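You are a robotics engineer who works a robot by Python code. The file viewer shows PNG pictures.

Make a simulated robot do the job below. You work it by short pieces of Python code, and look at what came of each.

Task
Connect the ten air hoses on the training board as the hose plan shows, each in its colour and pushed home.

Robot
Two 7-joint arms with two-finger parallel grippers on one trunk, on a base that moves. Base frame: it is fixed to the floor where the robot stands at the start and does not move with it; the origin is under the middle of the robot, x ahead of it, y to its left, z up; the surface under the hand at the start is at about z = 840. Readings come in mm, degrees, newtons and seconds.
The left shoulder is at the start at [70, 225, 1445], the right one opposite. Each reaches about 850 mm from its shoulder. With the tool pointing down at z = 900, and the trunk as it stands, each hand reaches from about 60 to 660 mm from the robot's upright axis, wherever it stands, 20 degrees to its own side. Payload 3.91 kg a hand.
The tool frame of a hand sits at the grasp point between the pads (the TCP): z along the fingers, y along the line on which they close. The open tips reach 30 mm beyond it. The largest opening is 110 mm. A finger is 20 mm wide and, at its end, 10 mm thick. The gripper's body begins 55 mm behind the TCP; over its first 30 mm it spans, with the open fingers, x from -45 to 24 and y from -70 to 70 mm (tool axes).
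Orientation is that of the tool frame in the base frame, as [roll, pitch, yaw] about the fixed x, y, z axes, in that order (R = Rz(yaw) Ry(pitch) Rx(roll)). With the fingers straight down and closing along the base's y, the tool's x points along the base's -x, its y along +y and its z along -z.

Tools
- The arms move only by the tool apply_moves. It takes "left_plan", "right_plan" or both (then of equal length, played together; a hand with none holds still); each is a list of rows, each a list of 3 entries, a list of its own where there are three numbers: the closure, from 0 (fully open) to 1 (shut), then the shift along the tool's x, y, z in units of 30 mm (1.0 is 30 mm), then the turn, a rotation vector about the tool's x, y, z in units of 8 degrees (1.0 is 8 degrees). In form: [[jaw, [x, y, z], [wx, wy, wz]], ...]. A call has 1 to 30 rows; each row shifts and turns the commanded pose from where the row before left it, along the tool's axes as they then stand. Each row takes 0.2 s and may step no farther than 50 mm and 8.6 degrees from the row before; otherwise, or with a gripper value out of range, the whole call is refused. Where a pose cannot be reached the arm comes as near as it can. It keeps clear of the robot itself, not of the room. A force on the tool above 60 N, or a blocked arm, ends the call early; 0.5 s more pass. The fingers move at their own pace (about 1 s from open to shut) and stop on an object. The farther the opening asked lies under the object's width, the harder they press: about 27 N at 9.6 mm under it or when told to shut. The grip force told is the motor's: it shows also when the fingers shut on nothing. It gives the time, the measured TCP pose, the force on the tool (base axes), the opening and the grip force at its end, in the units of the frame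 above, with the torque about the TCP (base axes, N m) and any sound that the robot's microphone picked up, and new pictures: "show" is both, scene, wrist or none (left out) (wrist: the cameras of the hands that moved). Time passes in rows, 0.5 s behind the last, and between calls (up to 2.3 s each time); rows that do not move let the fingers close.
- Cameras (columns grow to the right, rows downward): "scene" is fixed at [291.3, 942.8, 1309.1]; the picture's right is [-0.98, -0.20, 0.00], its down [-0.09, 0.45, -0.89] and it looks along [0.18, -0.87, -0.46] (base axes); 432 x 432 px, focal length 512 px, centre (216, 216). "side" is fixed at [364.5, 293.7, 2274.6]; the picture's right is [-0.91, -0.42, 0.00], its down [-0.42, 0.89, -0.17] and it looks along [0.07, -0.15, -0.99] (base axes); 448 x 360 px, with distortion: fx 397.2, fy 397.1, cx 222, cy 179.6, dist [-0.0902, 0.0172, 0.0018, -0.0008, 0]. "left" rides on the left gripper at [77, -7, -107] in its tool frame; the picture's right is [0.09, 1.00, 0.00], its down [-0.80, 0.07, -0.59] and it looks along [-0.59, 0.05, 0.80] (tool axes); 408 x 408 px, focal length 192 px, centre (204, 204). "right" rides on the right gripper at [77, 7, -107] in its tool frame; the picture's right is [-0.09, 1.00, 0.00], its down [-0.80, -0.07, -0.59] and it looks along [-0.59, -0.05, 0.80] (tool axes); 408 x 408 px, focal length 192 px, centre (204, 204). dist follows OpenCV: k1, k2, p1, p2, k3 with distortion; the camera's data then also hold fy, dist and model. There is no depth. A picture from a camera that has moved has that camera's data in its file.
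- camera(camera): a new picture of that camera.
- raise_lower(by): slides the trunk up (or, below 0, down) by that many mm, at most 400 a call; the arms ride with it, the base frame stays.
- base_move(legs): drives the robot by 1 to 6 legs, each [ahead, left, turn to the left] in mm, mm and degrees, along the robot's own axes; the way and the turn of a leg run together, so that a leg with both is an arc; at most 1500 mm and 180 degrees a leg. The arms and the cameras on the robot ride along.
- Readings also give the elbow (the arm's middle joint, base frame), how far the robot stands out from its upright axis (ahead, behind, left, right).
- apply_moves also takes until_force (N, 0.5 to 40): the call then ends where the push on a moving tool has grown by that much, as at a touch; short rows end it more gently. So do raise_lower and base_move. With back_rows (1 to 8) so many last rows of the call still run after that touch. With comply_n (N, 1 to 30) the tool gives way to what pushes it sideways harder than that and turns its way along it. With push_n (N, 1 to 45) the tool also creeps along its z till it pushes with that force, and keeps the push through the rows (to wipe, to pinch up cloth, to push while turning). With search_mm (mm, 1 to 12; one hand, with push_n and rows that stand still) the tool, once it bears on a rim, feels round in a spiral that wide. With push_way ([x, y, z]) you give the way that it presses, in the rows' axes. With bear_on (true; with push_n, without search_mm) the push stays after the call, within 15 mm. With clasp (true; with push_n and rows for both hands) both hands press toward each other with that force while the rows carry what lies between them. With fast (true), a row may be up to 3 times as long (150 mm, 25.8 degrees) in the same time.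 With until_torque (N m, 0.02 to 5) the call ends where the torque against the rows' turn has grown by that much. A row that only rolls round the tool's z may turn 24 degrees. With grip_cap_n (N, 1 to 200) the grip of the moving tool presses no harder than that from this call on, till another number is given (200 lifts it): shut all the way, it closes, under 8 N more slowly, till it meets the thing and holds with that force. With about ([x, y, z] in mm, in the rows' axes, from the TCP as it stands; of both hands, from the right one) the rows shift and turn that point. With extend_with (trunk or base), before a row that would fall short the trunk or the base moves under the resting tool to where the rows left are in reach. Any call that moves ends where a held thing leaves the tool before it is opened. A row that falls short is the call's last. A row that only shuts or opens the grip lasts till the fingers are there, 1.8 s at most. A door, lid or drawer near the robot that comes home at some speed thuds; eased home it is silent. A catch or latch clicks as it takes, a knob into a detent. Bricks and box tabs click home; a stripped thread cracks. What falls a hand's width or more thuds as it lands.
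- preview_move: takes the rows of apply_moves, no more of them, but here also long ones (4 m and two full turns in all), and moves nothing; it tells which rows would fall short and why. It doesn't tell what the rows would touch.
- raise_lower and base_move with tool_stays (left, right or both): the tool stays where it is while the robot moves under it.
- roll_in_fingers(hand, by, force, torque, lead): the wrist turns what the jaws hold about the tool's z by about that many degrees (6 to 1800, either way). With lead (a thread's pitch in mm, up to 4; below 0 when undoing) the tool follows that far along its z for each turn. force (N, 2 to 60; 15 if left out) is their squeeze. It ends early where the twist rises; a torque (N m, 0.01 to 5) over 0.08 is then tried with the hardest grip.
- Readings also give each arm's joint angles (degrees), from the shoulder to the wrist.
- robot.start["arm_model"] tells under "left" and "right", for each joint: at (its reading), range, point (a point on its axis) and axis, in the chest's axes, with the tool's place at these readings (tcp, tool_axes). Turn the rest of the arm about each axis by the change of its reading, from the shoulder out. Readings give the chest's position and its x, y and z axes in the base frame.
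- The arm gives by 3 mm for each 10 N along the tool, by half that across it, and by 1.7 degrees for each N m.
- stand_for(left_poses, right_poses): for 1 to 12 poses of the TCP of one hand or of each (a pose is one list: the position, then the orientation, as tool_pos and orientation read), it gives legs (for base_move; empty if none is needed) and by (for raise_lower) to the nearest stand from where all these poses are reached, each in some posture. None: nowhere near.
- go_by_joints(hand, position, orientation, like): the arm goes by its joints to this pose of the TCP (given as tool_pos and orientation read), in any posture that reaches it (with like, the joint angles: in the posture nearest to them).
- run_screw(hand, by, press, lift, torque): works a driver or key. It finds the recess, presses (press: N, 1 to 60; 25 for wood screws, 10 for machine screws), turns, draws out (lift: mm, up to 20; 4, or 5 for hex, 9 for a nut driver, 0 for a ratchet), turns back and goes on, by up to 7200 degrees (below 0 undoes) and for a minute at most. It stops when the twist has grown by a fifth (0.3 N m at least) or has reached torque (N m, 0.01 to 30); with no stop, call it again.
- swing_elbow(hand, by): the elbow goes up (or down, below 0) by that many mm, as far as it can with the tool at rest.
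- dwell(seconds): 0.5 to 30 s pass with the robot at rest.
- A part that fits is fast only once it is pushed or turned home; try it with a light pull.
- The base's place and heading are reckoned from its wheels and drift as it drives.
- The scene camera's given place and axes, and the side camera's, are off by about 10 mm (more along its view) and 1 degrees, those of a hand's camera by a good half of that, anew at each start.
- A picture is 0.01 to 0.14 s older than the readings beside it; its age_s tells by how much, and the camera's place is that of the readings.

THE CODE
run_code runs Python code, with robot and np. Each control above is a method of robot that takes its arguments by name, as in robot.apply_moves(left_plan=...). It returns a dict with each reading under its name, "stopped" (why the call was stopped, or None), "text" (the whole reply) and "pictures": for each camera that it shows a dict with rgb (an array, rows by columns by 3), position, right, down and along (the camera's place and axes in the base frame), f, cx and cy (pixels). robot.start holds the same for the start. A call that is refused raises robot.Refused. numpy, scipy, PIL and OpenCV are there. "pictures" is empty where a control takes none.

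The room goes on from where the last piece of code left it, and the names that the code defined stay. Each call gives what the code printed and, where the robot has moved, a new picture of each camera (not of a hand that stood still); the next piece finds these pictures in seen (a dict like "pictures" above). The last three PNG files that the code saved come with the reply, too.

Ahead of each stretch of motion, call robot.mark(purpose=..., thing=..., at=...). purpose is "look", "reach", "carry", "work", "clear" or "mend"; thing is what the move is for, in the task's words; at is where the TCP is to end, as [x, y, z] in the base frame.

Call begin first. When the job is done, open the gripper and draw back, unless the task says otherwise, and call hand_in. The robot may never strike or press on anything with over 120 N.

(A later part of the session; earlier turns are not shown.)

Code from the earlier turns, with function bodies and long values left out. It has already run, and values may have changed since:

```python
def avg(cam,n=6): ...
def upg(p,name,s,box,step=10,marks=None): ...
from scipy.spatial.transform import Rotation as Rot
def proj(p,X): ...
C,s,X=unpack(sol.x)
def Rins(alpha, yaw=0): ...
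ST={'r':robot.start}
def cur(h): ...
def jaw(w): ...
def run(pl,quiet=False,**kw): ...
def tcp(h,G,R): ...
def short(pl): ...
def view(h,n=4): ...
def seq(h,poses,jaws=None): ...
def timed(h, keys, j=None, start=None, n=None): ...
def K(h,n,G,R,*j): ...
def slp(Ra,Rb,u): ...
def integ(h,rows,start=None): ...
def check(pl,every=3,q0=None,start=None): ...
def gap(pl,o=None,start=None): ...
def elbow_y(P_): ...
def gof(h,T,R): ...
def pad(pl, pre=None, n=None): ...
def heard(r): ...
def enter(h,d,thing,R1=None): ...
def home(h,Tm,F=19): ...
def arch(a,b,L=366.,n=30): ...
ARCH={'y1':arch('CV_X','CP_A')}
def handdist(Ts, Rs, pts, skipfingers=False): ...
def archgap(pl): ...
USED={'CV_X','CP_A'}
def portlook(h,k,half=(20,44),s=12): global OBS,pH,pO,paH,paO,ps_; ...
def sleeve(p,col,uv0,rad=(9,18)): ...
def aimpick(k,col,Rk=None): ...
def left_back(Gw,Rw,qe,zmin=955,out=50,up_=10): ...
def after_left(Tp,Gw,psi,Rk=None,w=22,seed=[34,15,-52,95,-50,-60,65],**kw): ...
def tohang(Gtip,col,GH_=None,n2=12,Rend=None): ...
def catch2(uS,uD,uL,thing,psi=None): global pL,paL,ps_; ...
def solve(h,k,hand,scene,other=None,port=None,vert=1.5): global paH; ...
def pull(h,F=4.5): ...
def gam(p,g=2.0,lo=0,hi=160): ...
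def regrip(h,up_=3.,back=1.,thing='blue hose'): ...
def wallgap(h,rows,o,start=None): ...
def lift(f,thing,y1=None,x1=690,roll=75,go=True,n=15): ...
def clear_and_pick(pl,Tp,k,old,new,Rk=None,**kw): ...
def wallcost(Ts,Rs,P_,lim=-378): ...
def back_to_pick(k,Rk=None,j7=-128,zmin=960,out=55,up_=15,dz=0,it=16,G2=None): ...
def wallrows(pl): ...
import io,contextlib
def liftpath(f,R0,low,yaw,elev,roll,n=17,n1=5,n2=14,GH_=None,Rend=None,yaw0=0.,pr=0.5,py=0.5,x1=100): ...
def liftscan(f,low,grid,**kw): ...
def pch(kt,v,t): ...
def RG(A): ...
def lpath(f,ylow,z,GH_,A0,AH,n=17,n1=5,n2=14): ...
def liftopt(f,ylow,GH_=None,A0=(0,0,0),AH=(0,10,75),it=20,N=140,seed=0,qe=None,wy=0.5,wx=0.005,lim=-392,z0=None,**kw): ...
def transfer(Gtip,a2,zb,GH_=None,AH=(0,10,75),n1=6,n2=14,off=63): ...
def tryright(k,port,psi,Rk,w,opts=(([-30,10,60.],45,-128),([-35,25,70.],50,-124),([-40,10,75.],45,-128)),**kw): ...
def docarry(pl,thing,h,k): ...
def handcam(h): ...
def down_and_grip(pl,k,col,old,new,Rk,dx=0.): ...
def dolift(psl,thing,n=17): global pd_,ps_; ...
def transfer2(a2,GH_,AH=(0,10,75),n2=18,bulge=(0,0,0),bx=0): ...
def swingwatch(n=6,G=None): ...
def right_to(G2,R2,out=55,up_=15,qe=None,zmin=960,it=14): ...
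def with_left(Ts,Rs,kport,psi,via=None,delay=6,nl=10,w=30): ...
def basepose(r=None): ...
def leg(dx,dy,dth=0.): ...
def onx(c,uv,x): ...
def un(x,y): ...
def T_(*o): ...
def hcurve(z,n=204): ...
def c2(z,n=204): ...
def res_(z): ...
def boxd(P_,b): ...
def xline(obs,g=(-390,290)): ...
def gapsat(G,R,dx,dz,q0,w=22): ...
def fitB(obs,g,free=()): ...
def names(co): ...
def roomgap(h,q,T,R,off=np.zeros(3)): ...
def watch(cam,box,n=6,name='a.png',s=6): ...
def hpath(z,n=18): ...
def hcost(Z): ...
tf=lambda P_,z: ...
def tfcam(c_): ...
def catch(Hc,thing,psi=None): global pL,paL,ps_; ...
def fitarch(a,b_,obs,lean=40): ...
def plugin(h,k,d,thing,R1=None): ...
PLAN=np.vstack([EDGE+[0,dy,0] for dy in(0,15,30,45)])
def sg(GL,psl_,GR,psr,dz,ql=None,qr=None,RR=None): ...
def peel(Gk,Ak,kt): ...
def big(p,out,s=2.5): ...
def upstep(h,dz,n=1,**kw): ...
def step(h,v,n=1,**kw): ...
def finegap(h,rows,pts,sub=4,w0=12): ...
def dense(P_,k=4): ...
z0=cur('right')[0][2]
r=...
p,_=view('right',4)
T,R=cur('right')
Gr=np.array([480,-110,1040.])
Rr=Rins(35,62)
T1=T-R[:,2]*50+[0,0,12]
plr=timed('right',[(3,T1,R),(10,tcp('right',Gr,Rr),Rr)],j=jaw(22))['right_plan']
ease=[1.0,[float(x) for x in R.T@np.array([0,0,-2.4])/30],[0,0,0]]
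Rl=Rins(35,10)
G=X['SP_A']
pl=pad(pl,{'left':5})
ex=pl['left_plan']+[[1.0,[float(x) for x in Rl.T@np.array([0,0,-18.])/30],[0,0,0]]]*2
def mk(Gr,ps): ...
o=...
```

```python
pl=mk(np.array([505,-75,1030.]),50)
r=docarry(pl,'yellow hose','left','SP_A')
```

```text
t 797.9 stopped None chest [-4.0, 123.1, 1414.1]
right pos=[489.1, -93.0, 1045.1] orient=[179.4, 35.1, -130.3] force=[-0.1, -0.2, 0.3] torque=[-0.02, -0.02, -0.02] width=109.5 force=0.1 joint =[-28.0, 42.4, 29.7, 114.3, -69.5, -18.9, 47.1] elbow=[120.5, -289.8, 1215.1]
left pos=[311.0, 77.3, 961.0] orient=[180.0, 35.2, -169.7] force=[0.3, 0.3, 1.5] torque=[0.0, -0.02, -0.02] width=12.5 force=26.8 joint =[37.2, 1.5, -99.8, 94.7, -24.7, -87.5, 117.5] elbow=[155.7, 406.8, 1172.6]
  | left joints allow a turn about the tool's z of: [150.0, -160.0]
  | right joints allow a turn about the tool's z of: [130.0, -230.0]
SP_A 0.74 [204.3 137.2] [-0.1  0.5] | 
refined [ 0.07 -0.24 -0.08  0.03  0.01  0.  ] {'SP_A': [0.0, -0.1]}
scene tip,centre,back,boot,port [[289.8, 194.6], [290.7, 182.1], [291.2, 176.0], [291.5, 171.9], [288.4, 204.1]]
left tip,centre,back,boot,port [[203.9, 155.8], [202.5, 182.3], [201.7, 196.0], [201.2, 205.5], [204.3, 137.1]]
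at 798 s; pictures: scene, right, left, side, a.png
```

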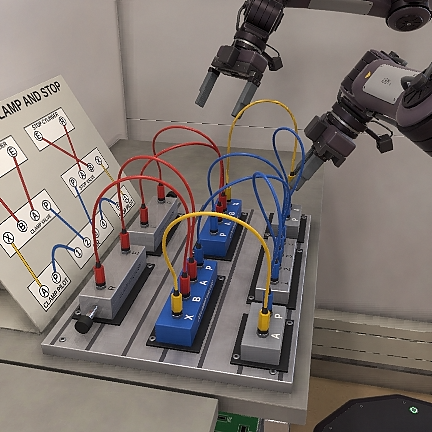

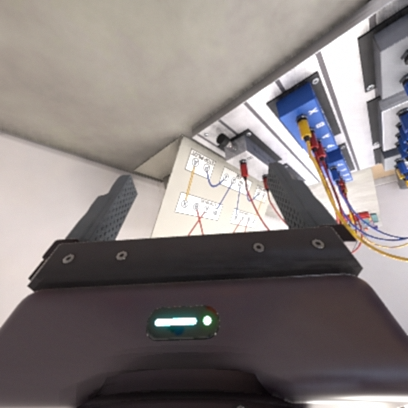

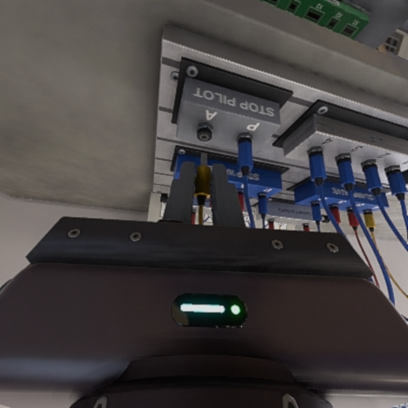

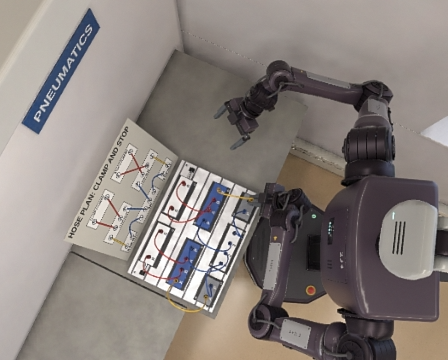

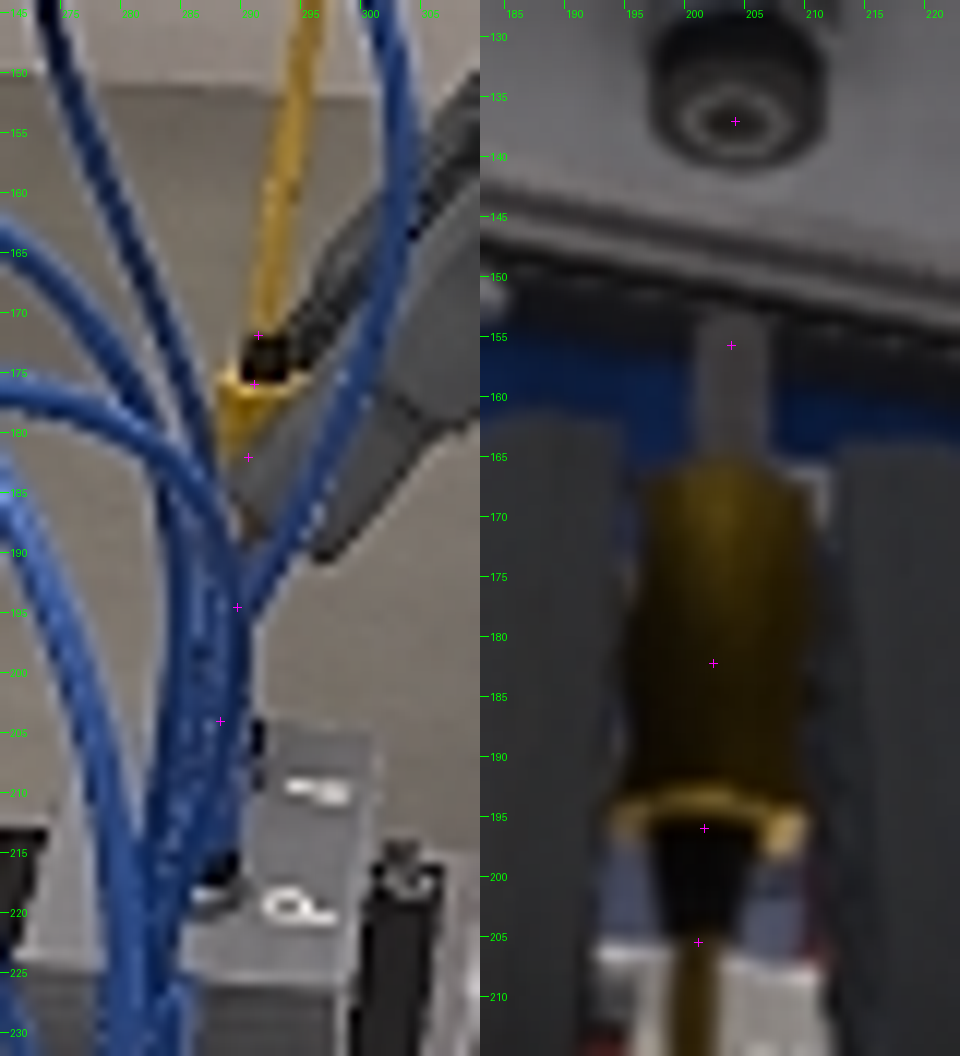

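```python
d=solve('left','SP_A',[(204.0,154.4),(201.8,195.6)],[None,(291.9,175.4)],None,port=(204.3,137.2),vert=1.5)
if np.hypot(d[0],d[1])<4:
    Tm,dep=enter('left',d,'yellow hose');ST['Tm']=Tm;print(cur('left')[0])
    if dep>=5:
        dep,hd,r=home('left',Tm,22);print(cur('left')[0])
p,_=view('left',4);upg(p,'b.png',7,(160,135,290,235))
```

```text
plug in hand [-4.62 25.88 -0.11 -0.08  0.  ] res [-0.  -0.  -0.2  0.9  0.4  1.4]
to mouth [  2.63  -0.01 -19.93] axis [ 0.01  0.   -1.  ] tool by sight - reading [ 0.62  0.95 -0.58]
enter: depth 2.2 force [2.0, -0.5, -0.4] [] stopped in row 7 (
[314.3  77.6 938.9]
at 800 s; pictures: scene, left, side, b.png
```

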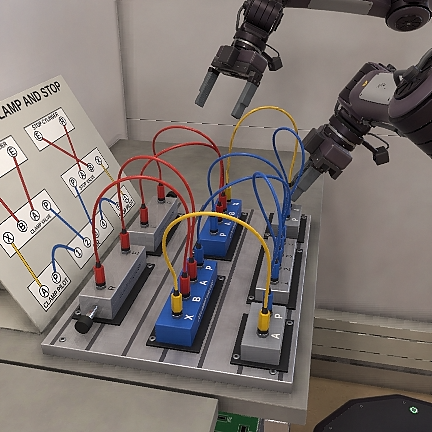

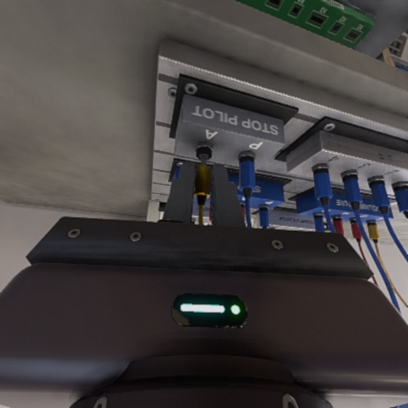

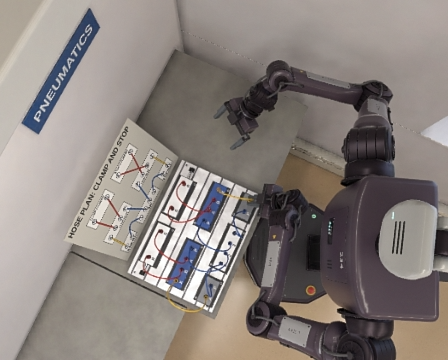

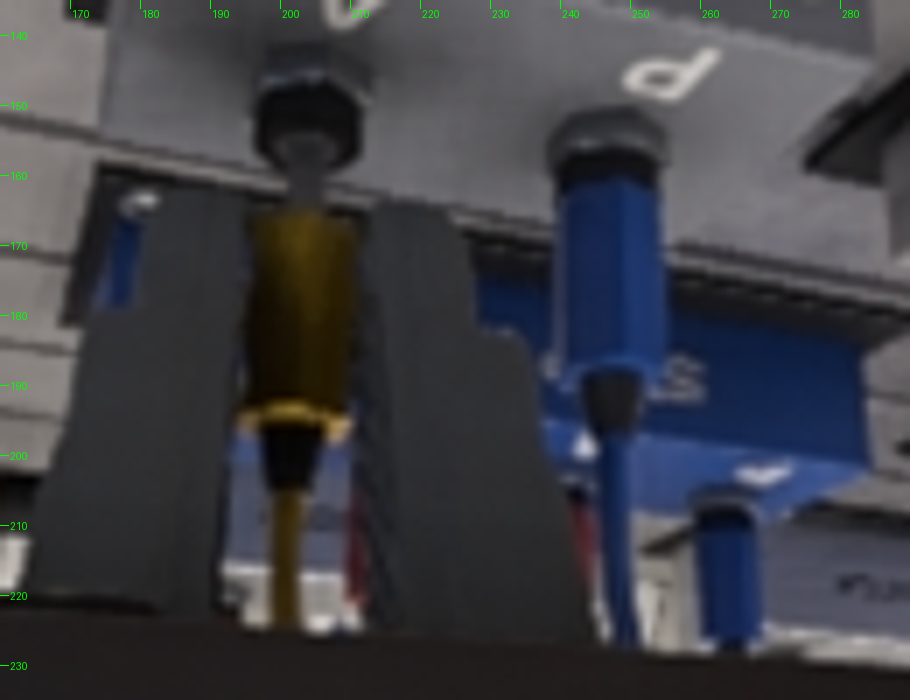

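```python
T,R=cur('left')
r=run(seq('left',[(T+[0.7,-0.1,-z],R) for z in(1,4,7,10,13,16,19,22,25,28)]),quiet=True,until_force=23)
print(cur('left')[0],Rot.from_matrix(cur('left')[1]).as_euler('xyz',degrees=True),r['left_force'],heard(r),r['stopped'])
p,_=view('left',4);upg(p,'b.png',7,(160,135,290,235))
```

```text
[315.   77.2 926.7] [-179.7   35.9 -169.7] [1.3, 0.0, 2.2] ['heard: snap'] stopped in row 10 (left hand): the force on the tool changed by as much as was asked; the commanded pose now lies on the row's line, as far along as the tool got
at 802 s; pictures: scene, left, side, b.png
```

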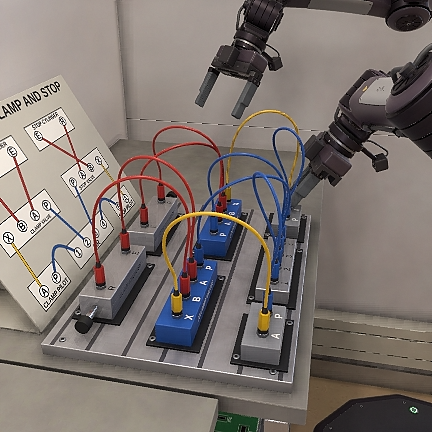

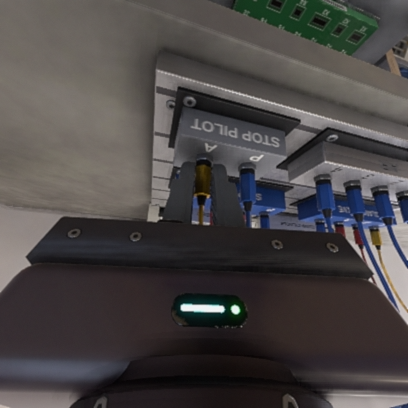

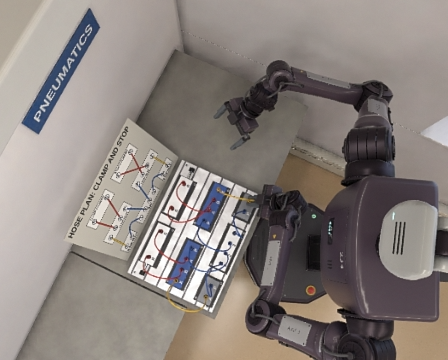

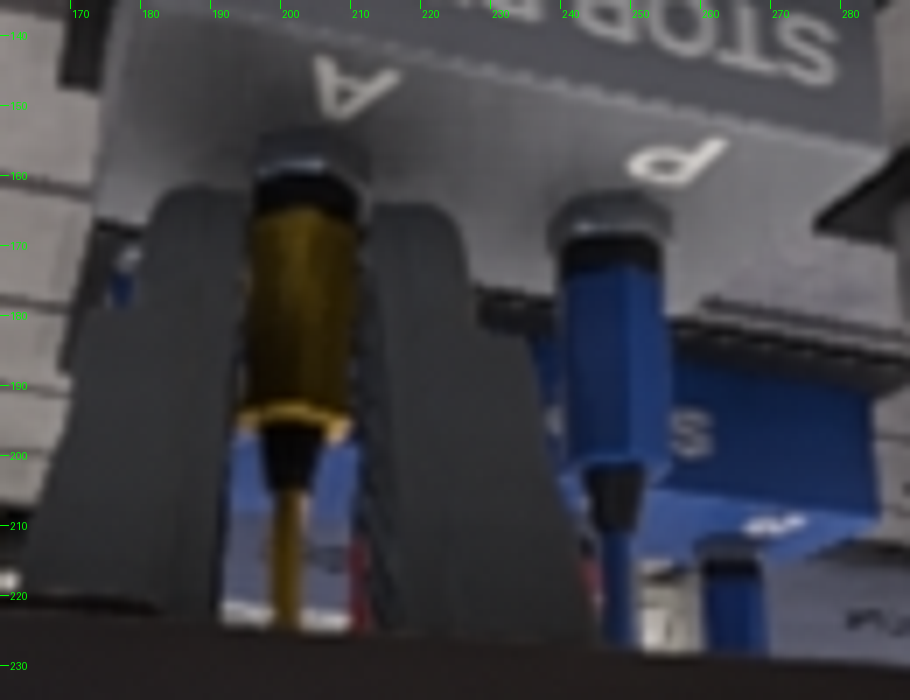

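```python
z0=cur('left')[0][2];r=step('left',[0.2,0,2.5]);tot=2.5
for i in range(7):
    f=r['left_force']
    if f[2]<-7.5 or cur('left')[0][2]>z0+1.3: break
    r=step('left',[0.15*f[0],0.15*f[1],1.3]);tot+=1.3
p,_=view('left',4);upg(p,'b.png',7,(160,135,290,235))
```

```text
step [0.2 0.  2.5] [315.1  77.3 926.9] [2.8, -1.0, -3.7] [-0.02, -0.15, 0.0] [] 
step [ 0.4 -0.2  1.3] [315.2  77.2 926.9] [0.9, -0.3, -6.4] [-0.01, -0.04, 0.0] [] 
step [ 0.1 -0.   1.3] [315.4  76.6 928.9] [2.5, -0.7, -10.0] [-0.06, 0.03, 0.01] []
at 804 s; pictures: scene, side, b.png
```

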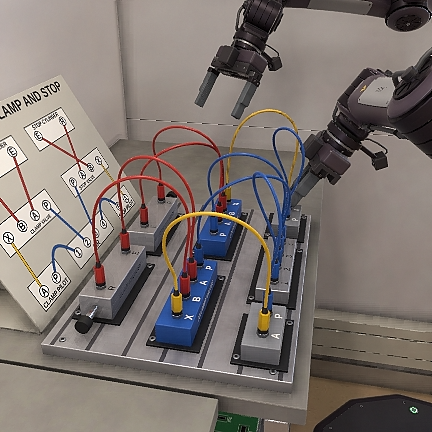

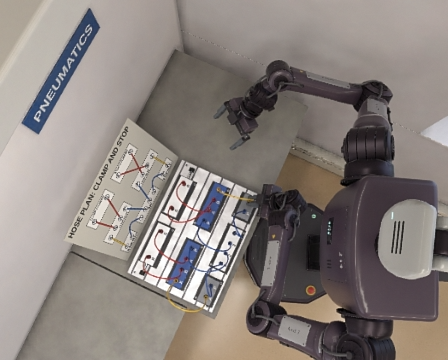

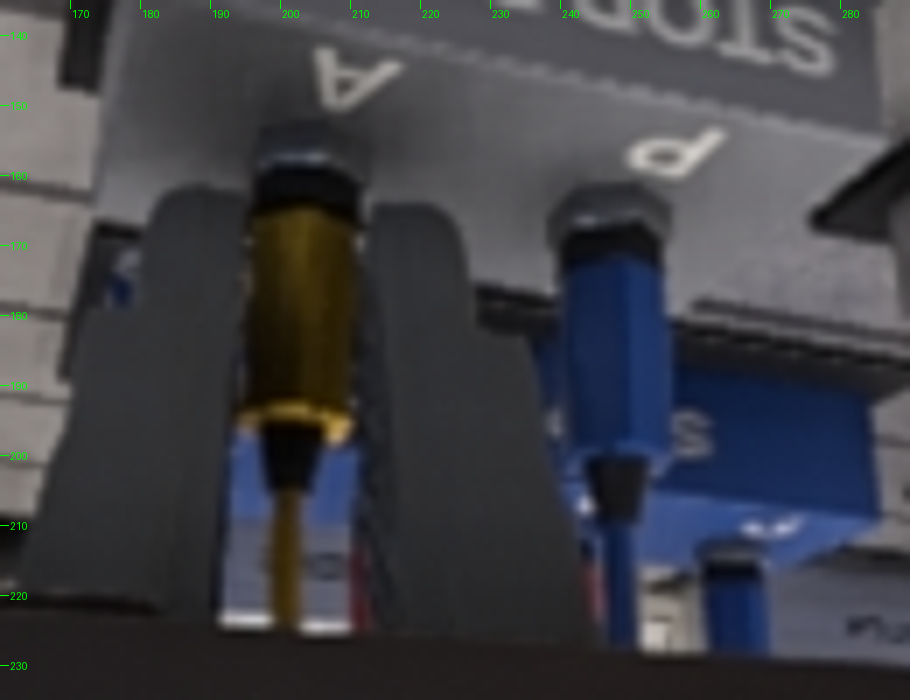

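```python
r=step('left',[0.2,0,-3.0])
p,_=view('left',4);upg(p,'b.png',7,(160,135,290,235))
```

```text
step [ 0.2  0.  -3. ] [315.2  76.5 929. ] [0.8, 2.6, -2.7] [0.07, 0.01, 0.05] []
at 804 s; pictures: scene, side, b.png
```

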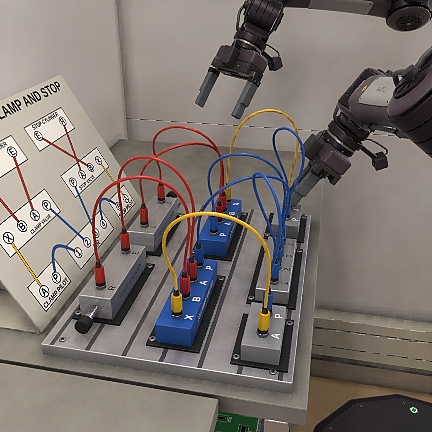

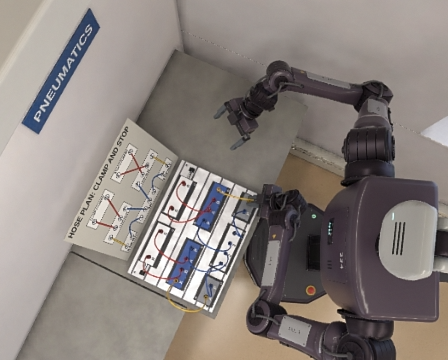

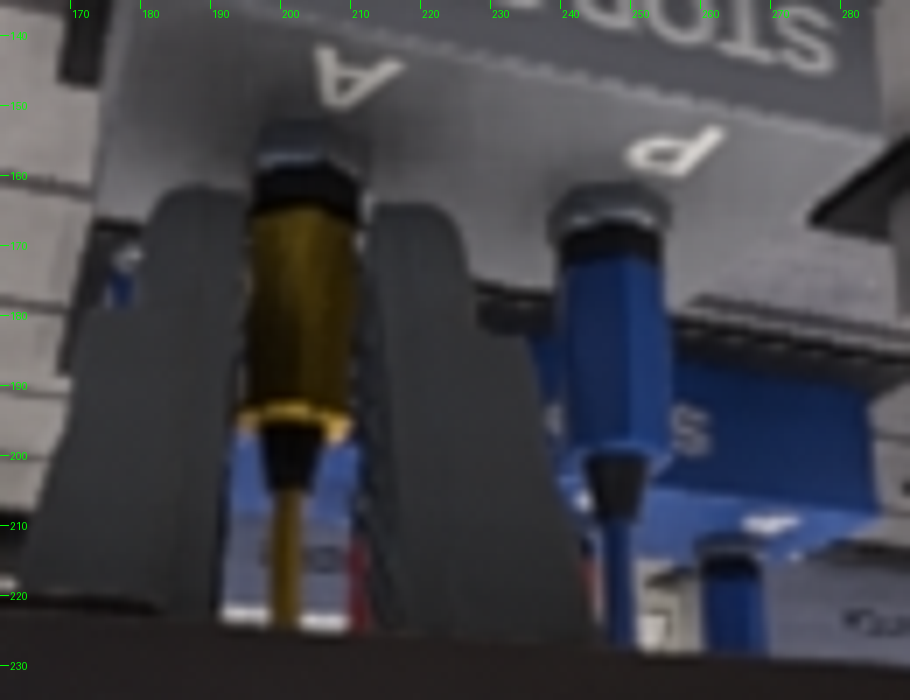

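```python
robot.mark(purpose='work',thing='yellow hose',at=[315.1,77.2,926.7])
r=step('left',[0,0.4,-4.5])
for i in range(6):
    if r['left_force'][2]>21: break
    r=step('left',[0,0,-1.7])
p,_=view('left',4);upg(p,'b.png',7,(160,135,290,235))
```

```text
step [ 0.   0.4 -4.5] [314.9  76.5 928.9] [-0.1, 2.5, 7.1] [0.15, -0.2, 0.04] [] 
step [ 0.   0.  -1.7] [314.9  76.4 928.8] [-1.5, 3.5, 9.8] [0.17, -0.13, 0.08] [] 
step [ 0.   0.  -1.7] [314.8  78.2 927.8] [-1.1, 4.8, 11.6] [0.19, -0.16, 0.07] [] 
step [ 0.   0.  -1.7] [314.7  78.2 927.7] [-0.6, 5.7, 16.6] [0.24, -0.24, 0.09] [] 
step [ 0.   0.  -1.7] [314.5  78.1 927.6] [-1.6, 6.3, 22.3] [0.3, -0.36, 0.1] []
at 806 s; pictures: scene, side, b.png
```

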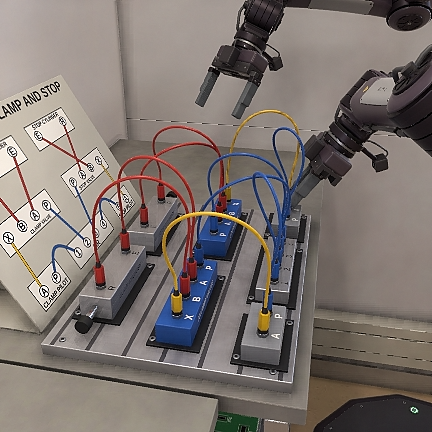

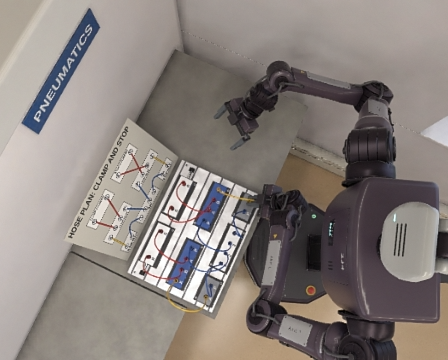

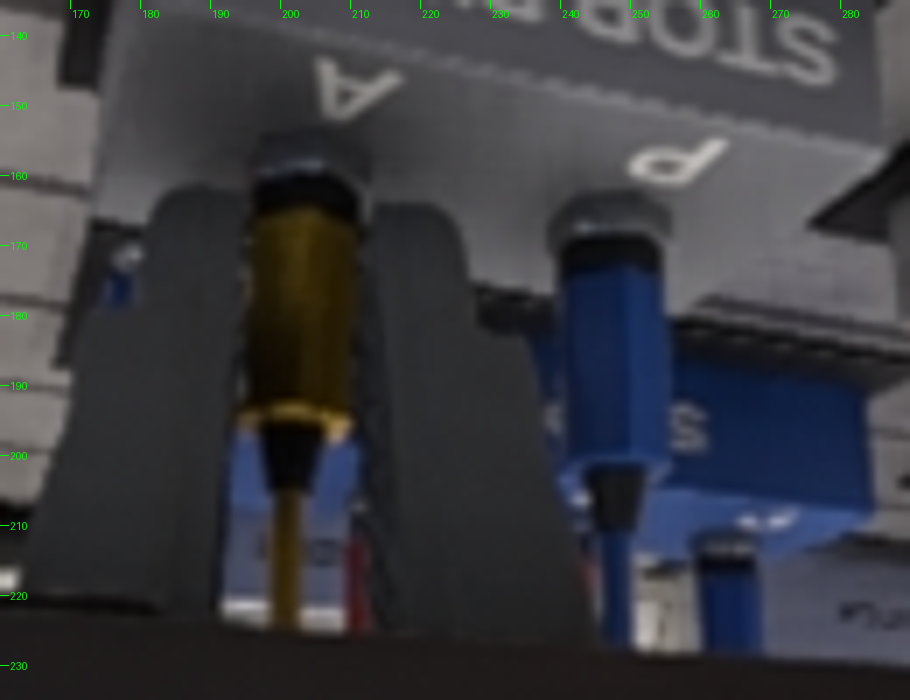

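```python
USED.add('SP_A');ARCH['y2']=arch('SV_X','SP_A')
T,R=cur('left');RA=Rins(35,12);TA=np.array([317.0,200.2,924.3])
ease=[1.0,[float(x) for x in R.T@np.array([0,0.3,7.6])/30],[0,0,0]]
T1=T-R[:,2]*42+[-3,0,6];TP=TA-RA[:,2]*26;T2=TA-RA[:,2]*48+[-3,-6,0]
pl=timed('left',[(3,T1,Rins(35,10)),(6,(T1+T2)/2+[-10,0,2],Rins(35,11)),(9,T2,RA),(11,TP,RA)],j=jaw(24))
pl={'left_plan':[ease,[jaw(24),[0,0,0],[0,0,0]]]+pl['left_plan']}
o=check(pl);print(min(gap(pl,o)),short(pl))
for k in ('b4','b3','y2','b2'): print(k,finegap('left',pl['left_plan'],dense(ARCH[k])))
print([gof('left',*p_).round().tolist() for p_ in integ('left',pl['left_plan'])])
```

```text
left end q [  45.   22. -104.  109.  -23.  -81.  120.] min margin [101.  23.  42.  31.  60.  23.  52.] err 0.0 elbow y min 398 z min 1167 end elbow [ 138.  509. 1207.]
153 (13, 'every row is in reach')
b4 [21, 15, 15, 19, 28, 33, 32, 29, 27, 27, 20, 15, 9]
b3 [114, 115, 117, 124, 134, 134, 114, 93, 72, 52, 38, 28, 21]
y2 [1, 1, 3, 10, 14, 16, 16, 23, 40, 39, 44, 48, 48]
b2 [135, 135, 136, 139, 145, 141, 123, 106, 90, 75, 65, 54, 46]
[[335.0, 82.0, 917.0], [335.0, 82.0, 917.0], [327.0, 81.0, 929.0], [316.0, 79.0, 947.0], [307.0, 77.0, 957.0], [302.0, 88.0, 957.0], [298.0, 112.0, 957.0], [297.0, 135.0, 957.0], [298.0, 157.0, 956.0], [302.0, 179.0, 955.0], [307.0, 193.0, 953.0], [315.0, 199.0, 943.0], [322.0, 202.0, 935.0]]
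at 806 s; pictures: scene, side
```

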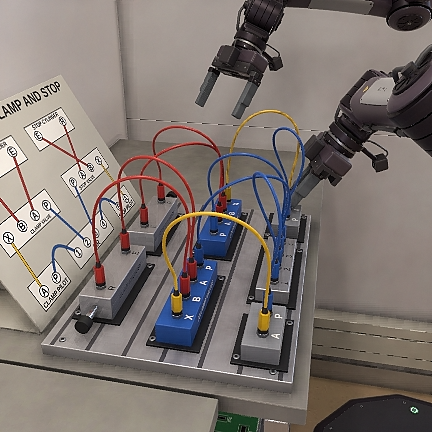

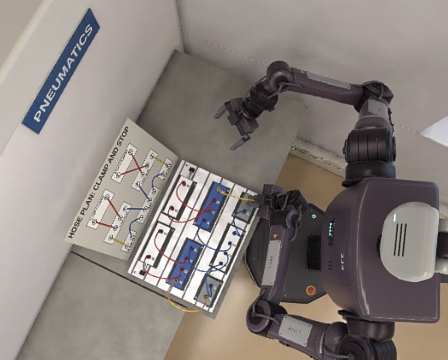

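```python
robot.mark(purpose='mend',thing='blue hose',at=list(TP))
r=run(pl);print(TP)
p,pa=view('left',4);T,R=cur('left')
Q=np.array([X['A4']+[0,0,z] for z in (0,12.6,25.4,32)])
upg(p,'b.png',7,(160,125,290,235),marks=proj(pa,Q))
ps_=avg('scene',3);upg(ps_,'c.png',6,(200,90,340,260))
```

```text
t 809.4 stopped None chest [-3.8, 123.4, 1413.8]
left pos=[305.7, 197.9, 941.7] orient=[179.9, 34.2, -168.4] force=[0.0, -0.8, 0.0] torque=[0.03, 0.01, 0.01] width=23.9 force=0.1 joint =[44.5, 21.9, -105.1, 108.0, -19.7, -79.5, 117.6] elbow=[137.7, 512.6, 1205.7]
  | left joints allow a turn about the tool's z of: [210.0, -190.0]
[302.41 197.1  945.6 ]
at 809 s; pictures: scene, left, side, b.png, c.png
```

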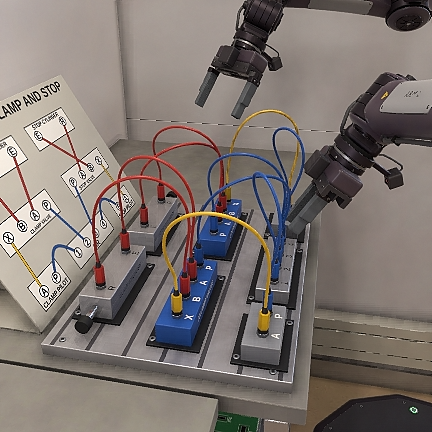

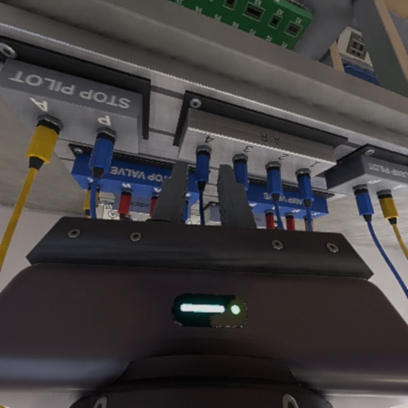

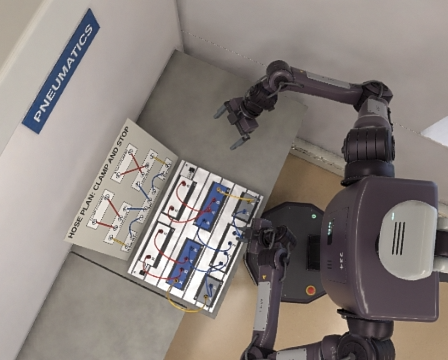

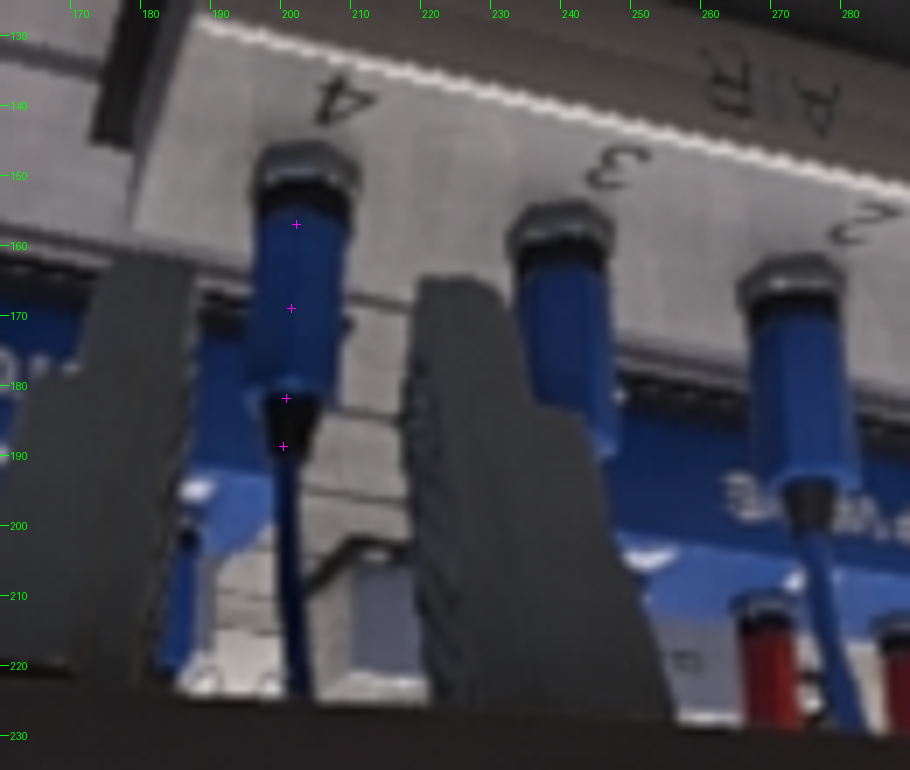

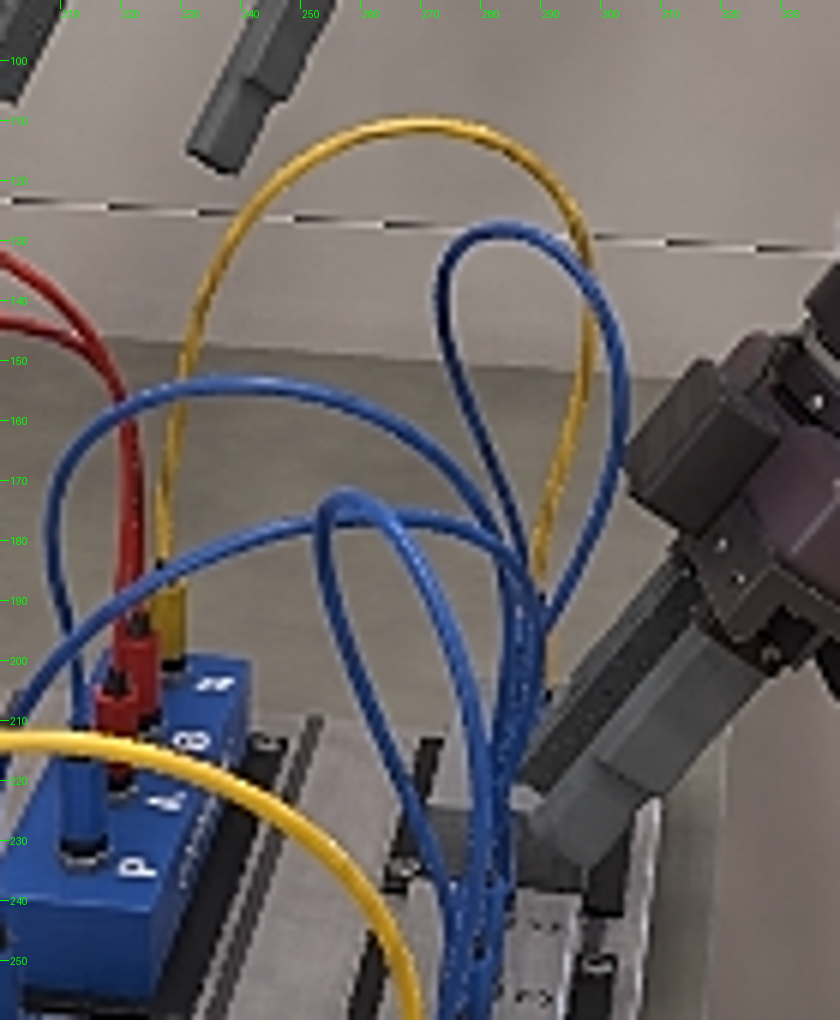

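```python
T,R=cur('left');Tg=np.array([316.6,200.6,925.0])
robot.mark(purpose='mend',thing='blue hose',at=list(Tg))
pl=timed('left',[(3,Tg,RA)],j=jaw(22));pl['left_plan']+=[[1.0,[0,0,0],[0,0,0]]]
r=run(pl,quiet=True);print(cur('left')[0],r['left_force'],r['left_ft_torque'],r['left_gripper_width'],heard(r))
p,_=view('left',4);upg(p,'a.png',7,(160,135,290,235))
z0=cur('left')[0][2]
for i in range(8):
    f=r['left_force']
    if f[2]<-6.8 or cur('left')[0][2]>z0+1.4: break
    r=step('left',[0.15*f[0],0.15*f[1],1.5 if f[2]>-3 else 1.0])
p,_=view('left',4);upg(p,'b.png',7,(160,135,290,235))
```

```text
[315.2 199.9 924.6] [1.4, 0.4, -0.5] [-0.02, -0.02, 0.0] 12.5 []
step [0.2 0.1 1.5] [315.3 200.  924.7] [0.4, -1.9, -4.3] [-0.04, 0.05, -0.03] [] 
step [ 0.1 -0.3  1. ] [315.5 200.  924.8] [-2.7, -1.2, -7.2] [-0.11, 0.25, 0.02] []
at 812 s; pictures: scene, left, side, a.png, b.png
```

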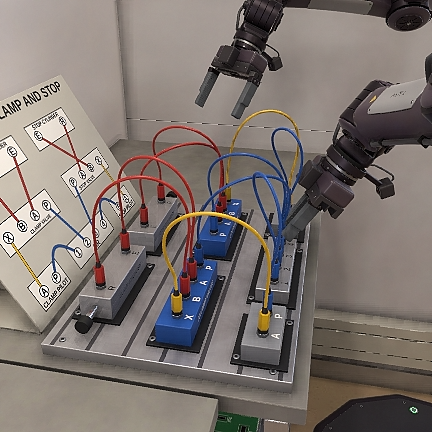

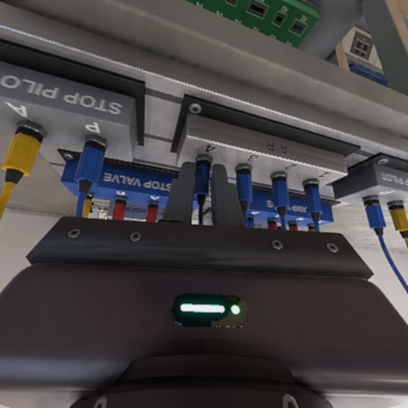

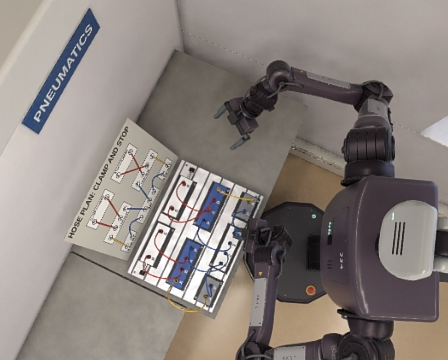

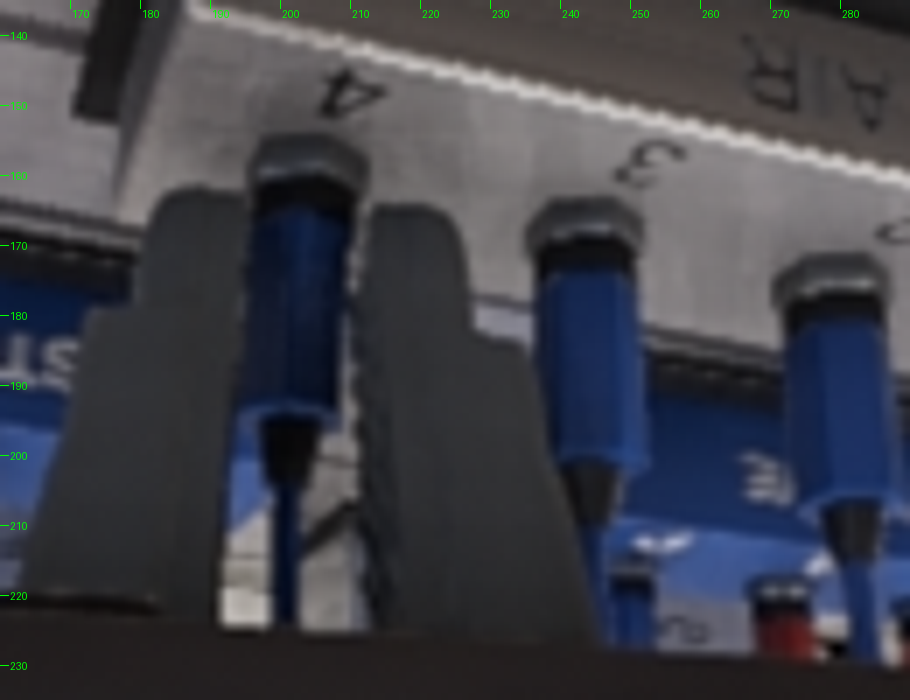

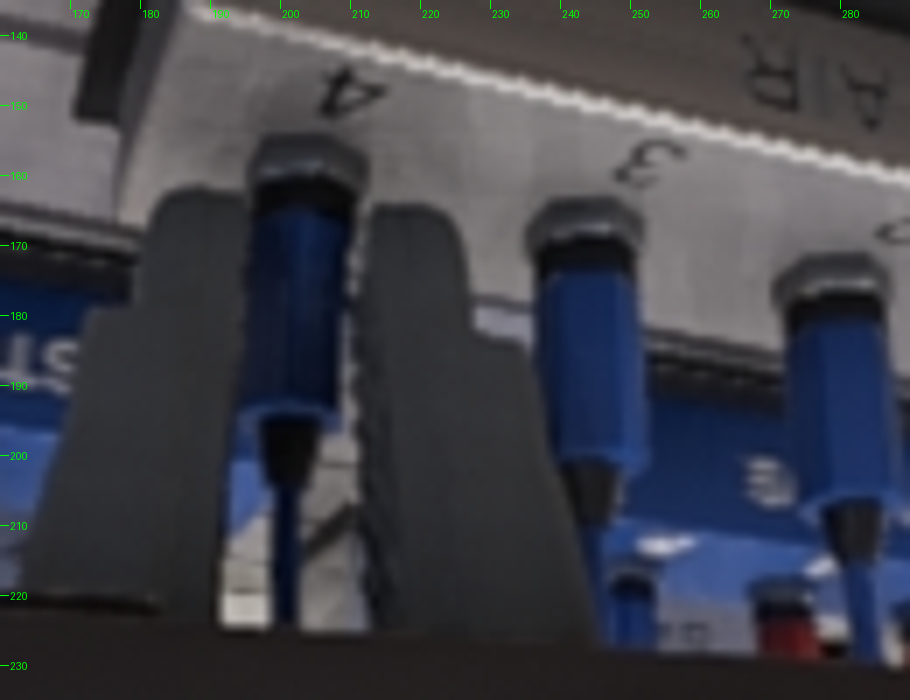

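```python
r=step('left',[-0.4,-0.15,0.6])
r=robot.dwell(seconds=0.6);ST['r']=r;print(cur('left')[0],r['left_force'],[l for l in r['text'].split('\n') if 'mean' in l or 'heard' in l])
p,_=view('left',4);upg(p,'b.png',7,(160,135,290,235))
```

```text
step [-0.4 -0.2  0.6] [315.5 200.  924.8] [-1.5, 0.5, -7.2] [-0.02, 0.2, 0.0] [] 
[315.6 199.9 924.8] [-2.7, 0.2, -6.6] ['left_mean force: [-2.43, -0.1, -6.86]', 'right_mean force: [0.01, -0.17, 0.22]']
at 813 s; pictures: scene, side, b.png
```

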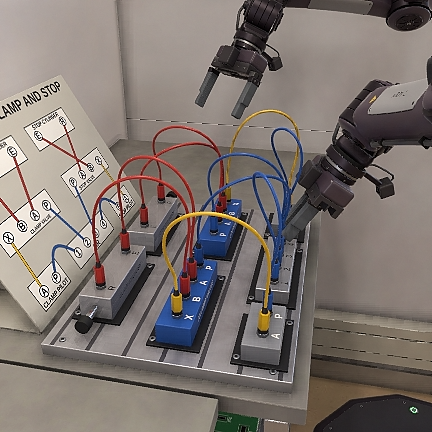

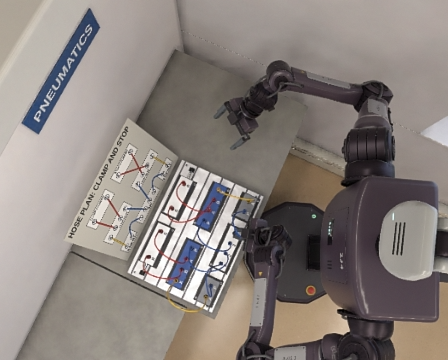

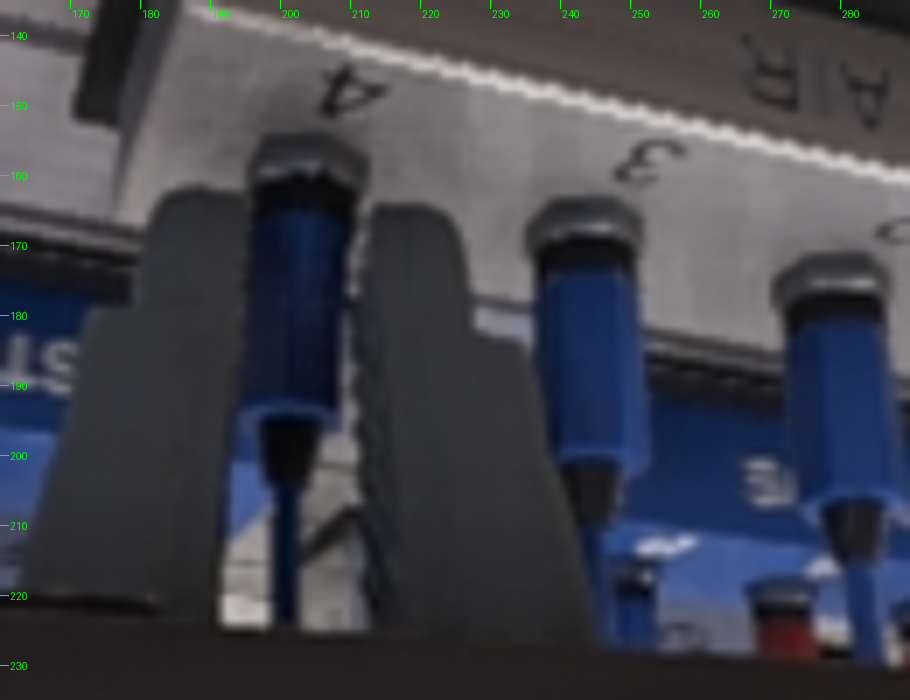

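```python
T,R=cur('left')
ease=[1.0,[float(x) for x in R.T@np.array([0,0,-3.0])/30],[0,0,0]]
best=None
for Gr_,ps in [((245,215,1010),5),((250,225,1010),0),((255,205,1000),12)]:
    Rr=Rins(35,ps);T1=T-R[:,2]*45+[-2,0,6]
    rows=timed('left',[(3,T1,R),(8,tcp('left',np.array(Gr_,float),Rr),Rr)],j=jaw(22))['left_plan']
    for i,r_ in enumerate(rows): r_[0]=jaw(22) if i<4 else 0.0
    pl_={'left_plan':[ease,[jaw(22),[0,0,0],[0,0,0]]]+rows}
    o=check(pl_);pv=short(pl_);print(Gr_,ps,min(gap(pl_,o)),pv)
    for k in ('b4','b3','b2','y2'): print(k,finegap('left',pl_['left_plan'],dense(ARCH[k])))
    if best is None and 'every row' in pv[1]: best=pl_
pl=best
```

```text
left end q [  43.   32. -104.  132.  -30.  -90.  121.] min margin [107.  42.  39.  12.  54.  25.  49.] err 0.0 elbow y min 502 z min 1202 end elbow [ 106.  552. 1220.]
(245, 215, 1010) 5 237 (10, 'every row is in reach')
b4 [0, 1, 1, 6, 14, 23, 30, 51, 70, 78]
b3 [19, 14, 15, 19, 26, 36, 47, 61, 73, 83]
b2 [34, 34, 35, 41, 51, 61, 43, 52, 63, 71]
y2 [47, 47, 47, 47, 48, 54, 54, 66, 78, 88]
left end q [  50.   35. -108.  133.  -32.  -84.  122.] min margin [108.  42.  39.  11.  52.  29.  49.] err 0.0 elbow y min 502 z min 1202 end elbow [ 116.  569. 1246.]
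(250, 225, 1010) 0 237 (10, 'every row is in reach')
b4 [0, 1, 1, 6, 14, 23, 31, 52, 67, 72]
b3 [19, 14, 15, 19, 27, 35, 46, 57, 68, 76]
b2 [34, 34, 35, 41, 51, 61, 40, 47, 55, 62]
y2 [47, 47, 47, 47, 48, 54, 56, 69, 83, 94]
left end q [  38.   28. -101.  127.  -27.  -95.  121.] min margin [104.  42.  39.  17.  57.  20.  49.] err 0.0 elbow y min 502 z min 1197 end elbow [ 103.  529. 1197.]
(255, 205, 1000) 12 237 (10, 'every row is in reach')
b4 [0, 1, 2, 6, 14, 22, 26, 41, 56, 67]
b3 [19, 14, 15, 19, 27, 36, 47, 59, 71, 79]
b2 [34, 34, 35, 41, 51, 61, 43, 53, 62, 70]
y2 [47, 47, 47, 47, 48, 53, 51, 59, 67, 72]
at 813 s; pictures: scene, side
```

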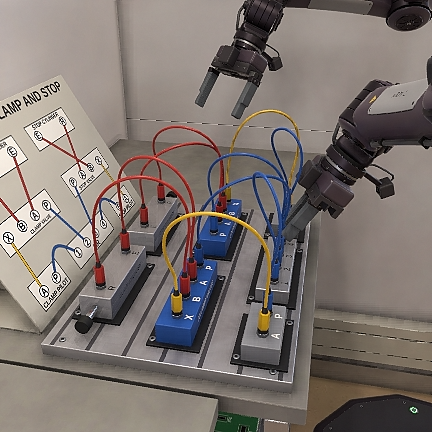

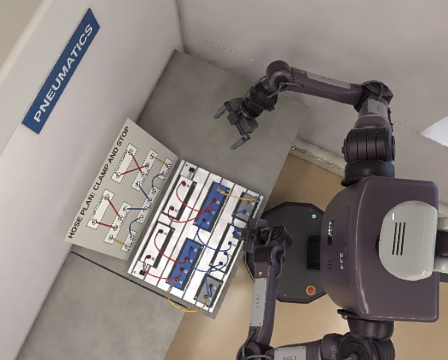

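```python
robot.mark(purpose='clear',thing='blue hose',at=list(integ('left',pl['left_plan'])[-1][0]))
r=run(pl)
ps_=avg('scene',6);pd_=avg('side',6);pL,paL=view('left',6);pR,paR=view('right',6)
upg(ps_,'a.png',5,(60,95,320,350));upg(pd_,'b.png',6,(60,110,270,320));upg(pL,'c.png',4,(20,60,408,235))
```

```text
t 815.5 stopped None chest [-5.2, 124.2, 1414.8]
left pos=[223.6, 213.1, 1027.9] orient=[-180.0, 35.3, -174.9] force=[0.4, -0.2, -0.1] torque=[0.0, -0.04, 0.01] width=109.9 force=0.0 joint =[44.3, 32.2, -105.2, 132.1, -27.7, -91.0, 119.1] elbow=[108.8, 553.0, 1220.6]
  | left joints allow a turn about the tool's z of: [310.0, -110.0]
at 816 s; pictures: scene, left, side, a.png, b.png, c.png
```

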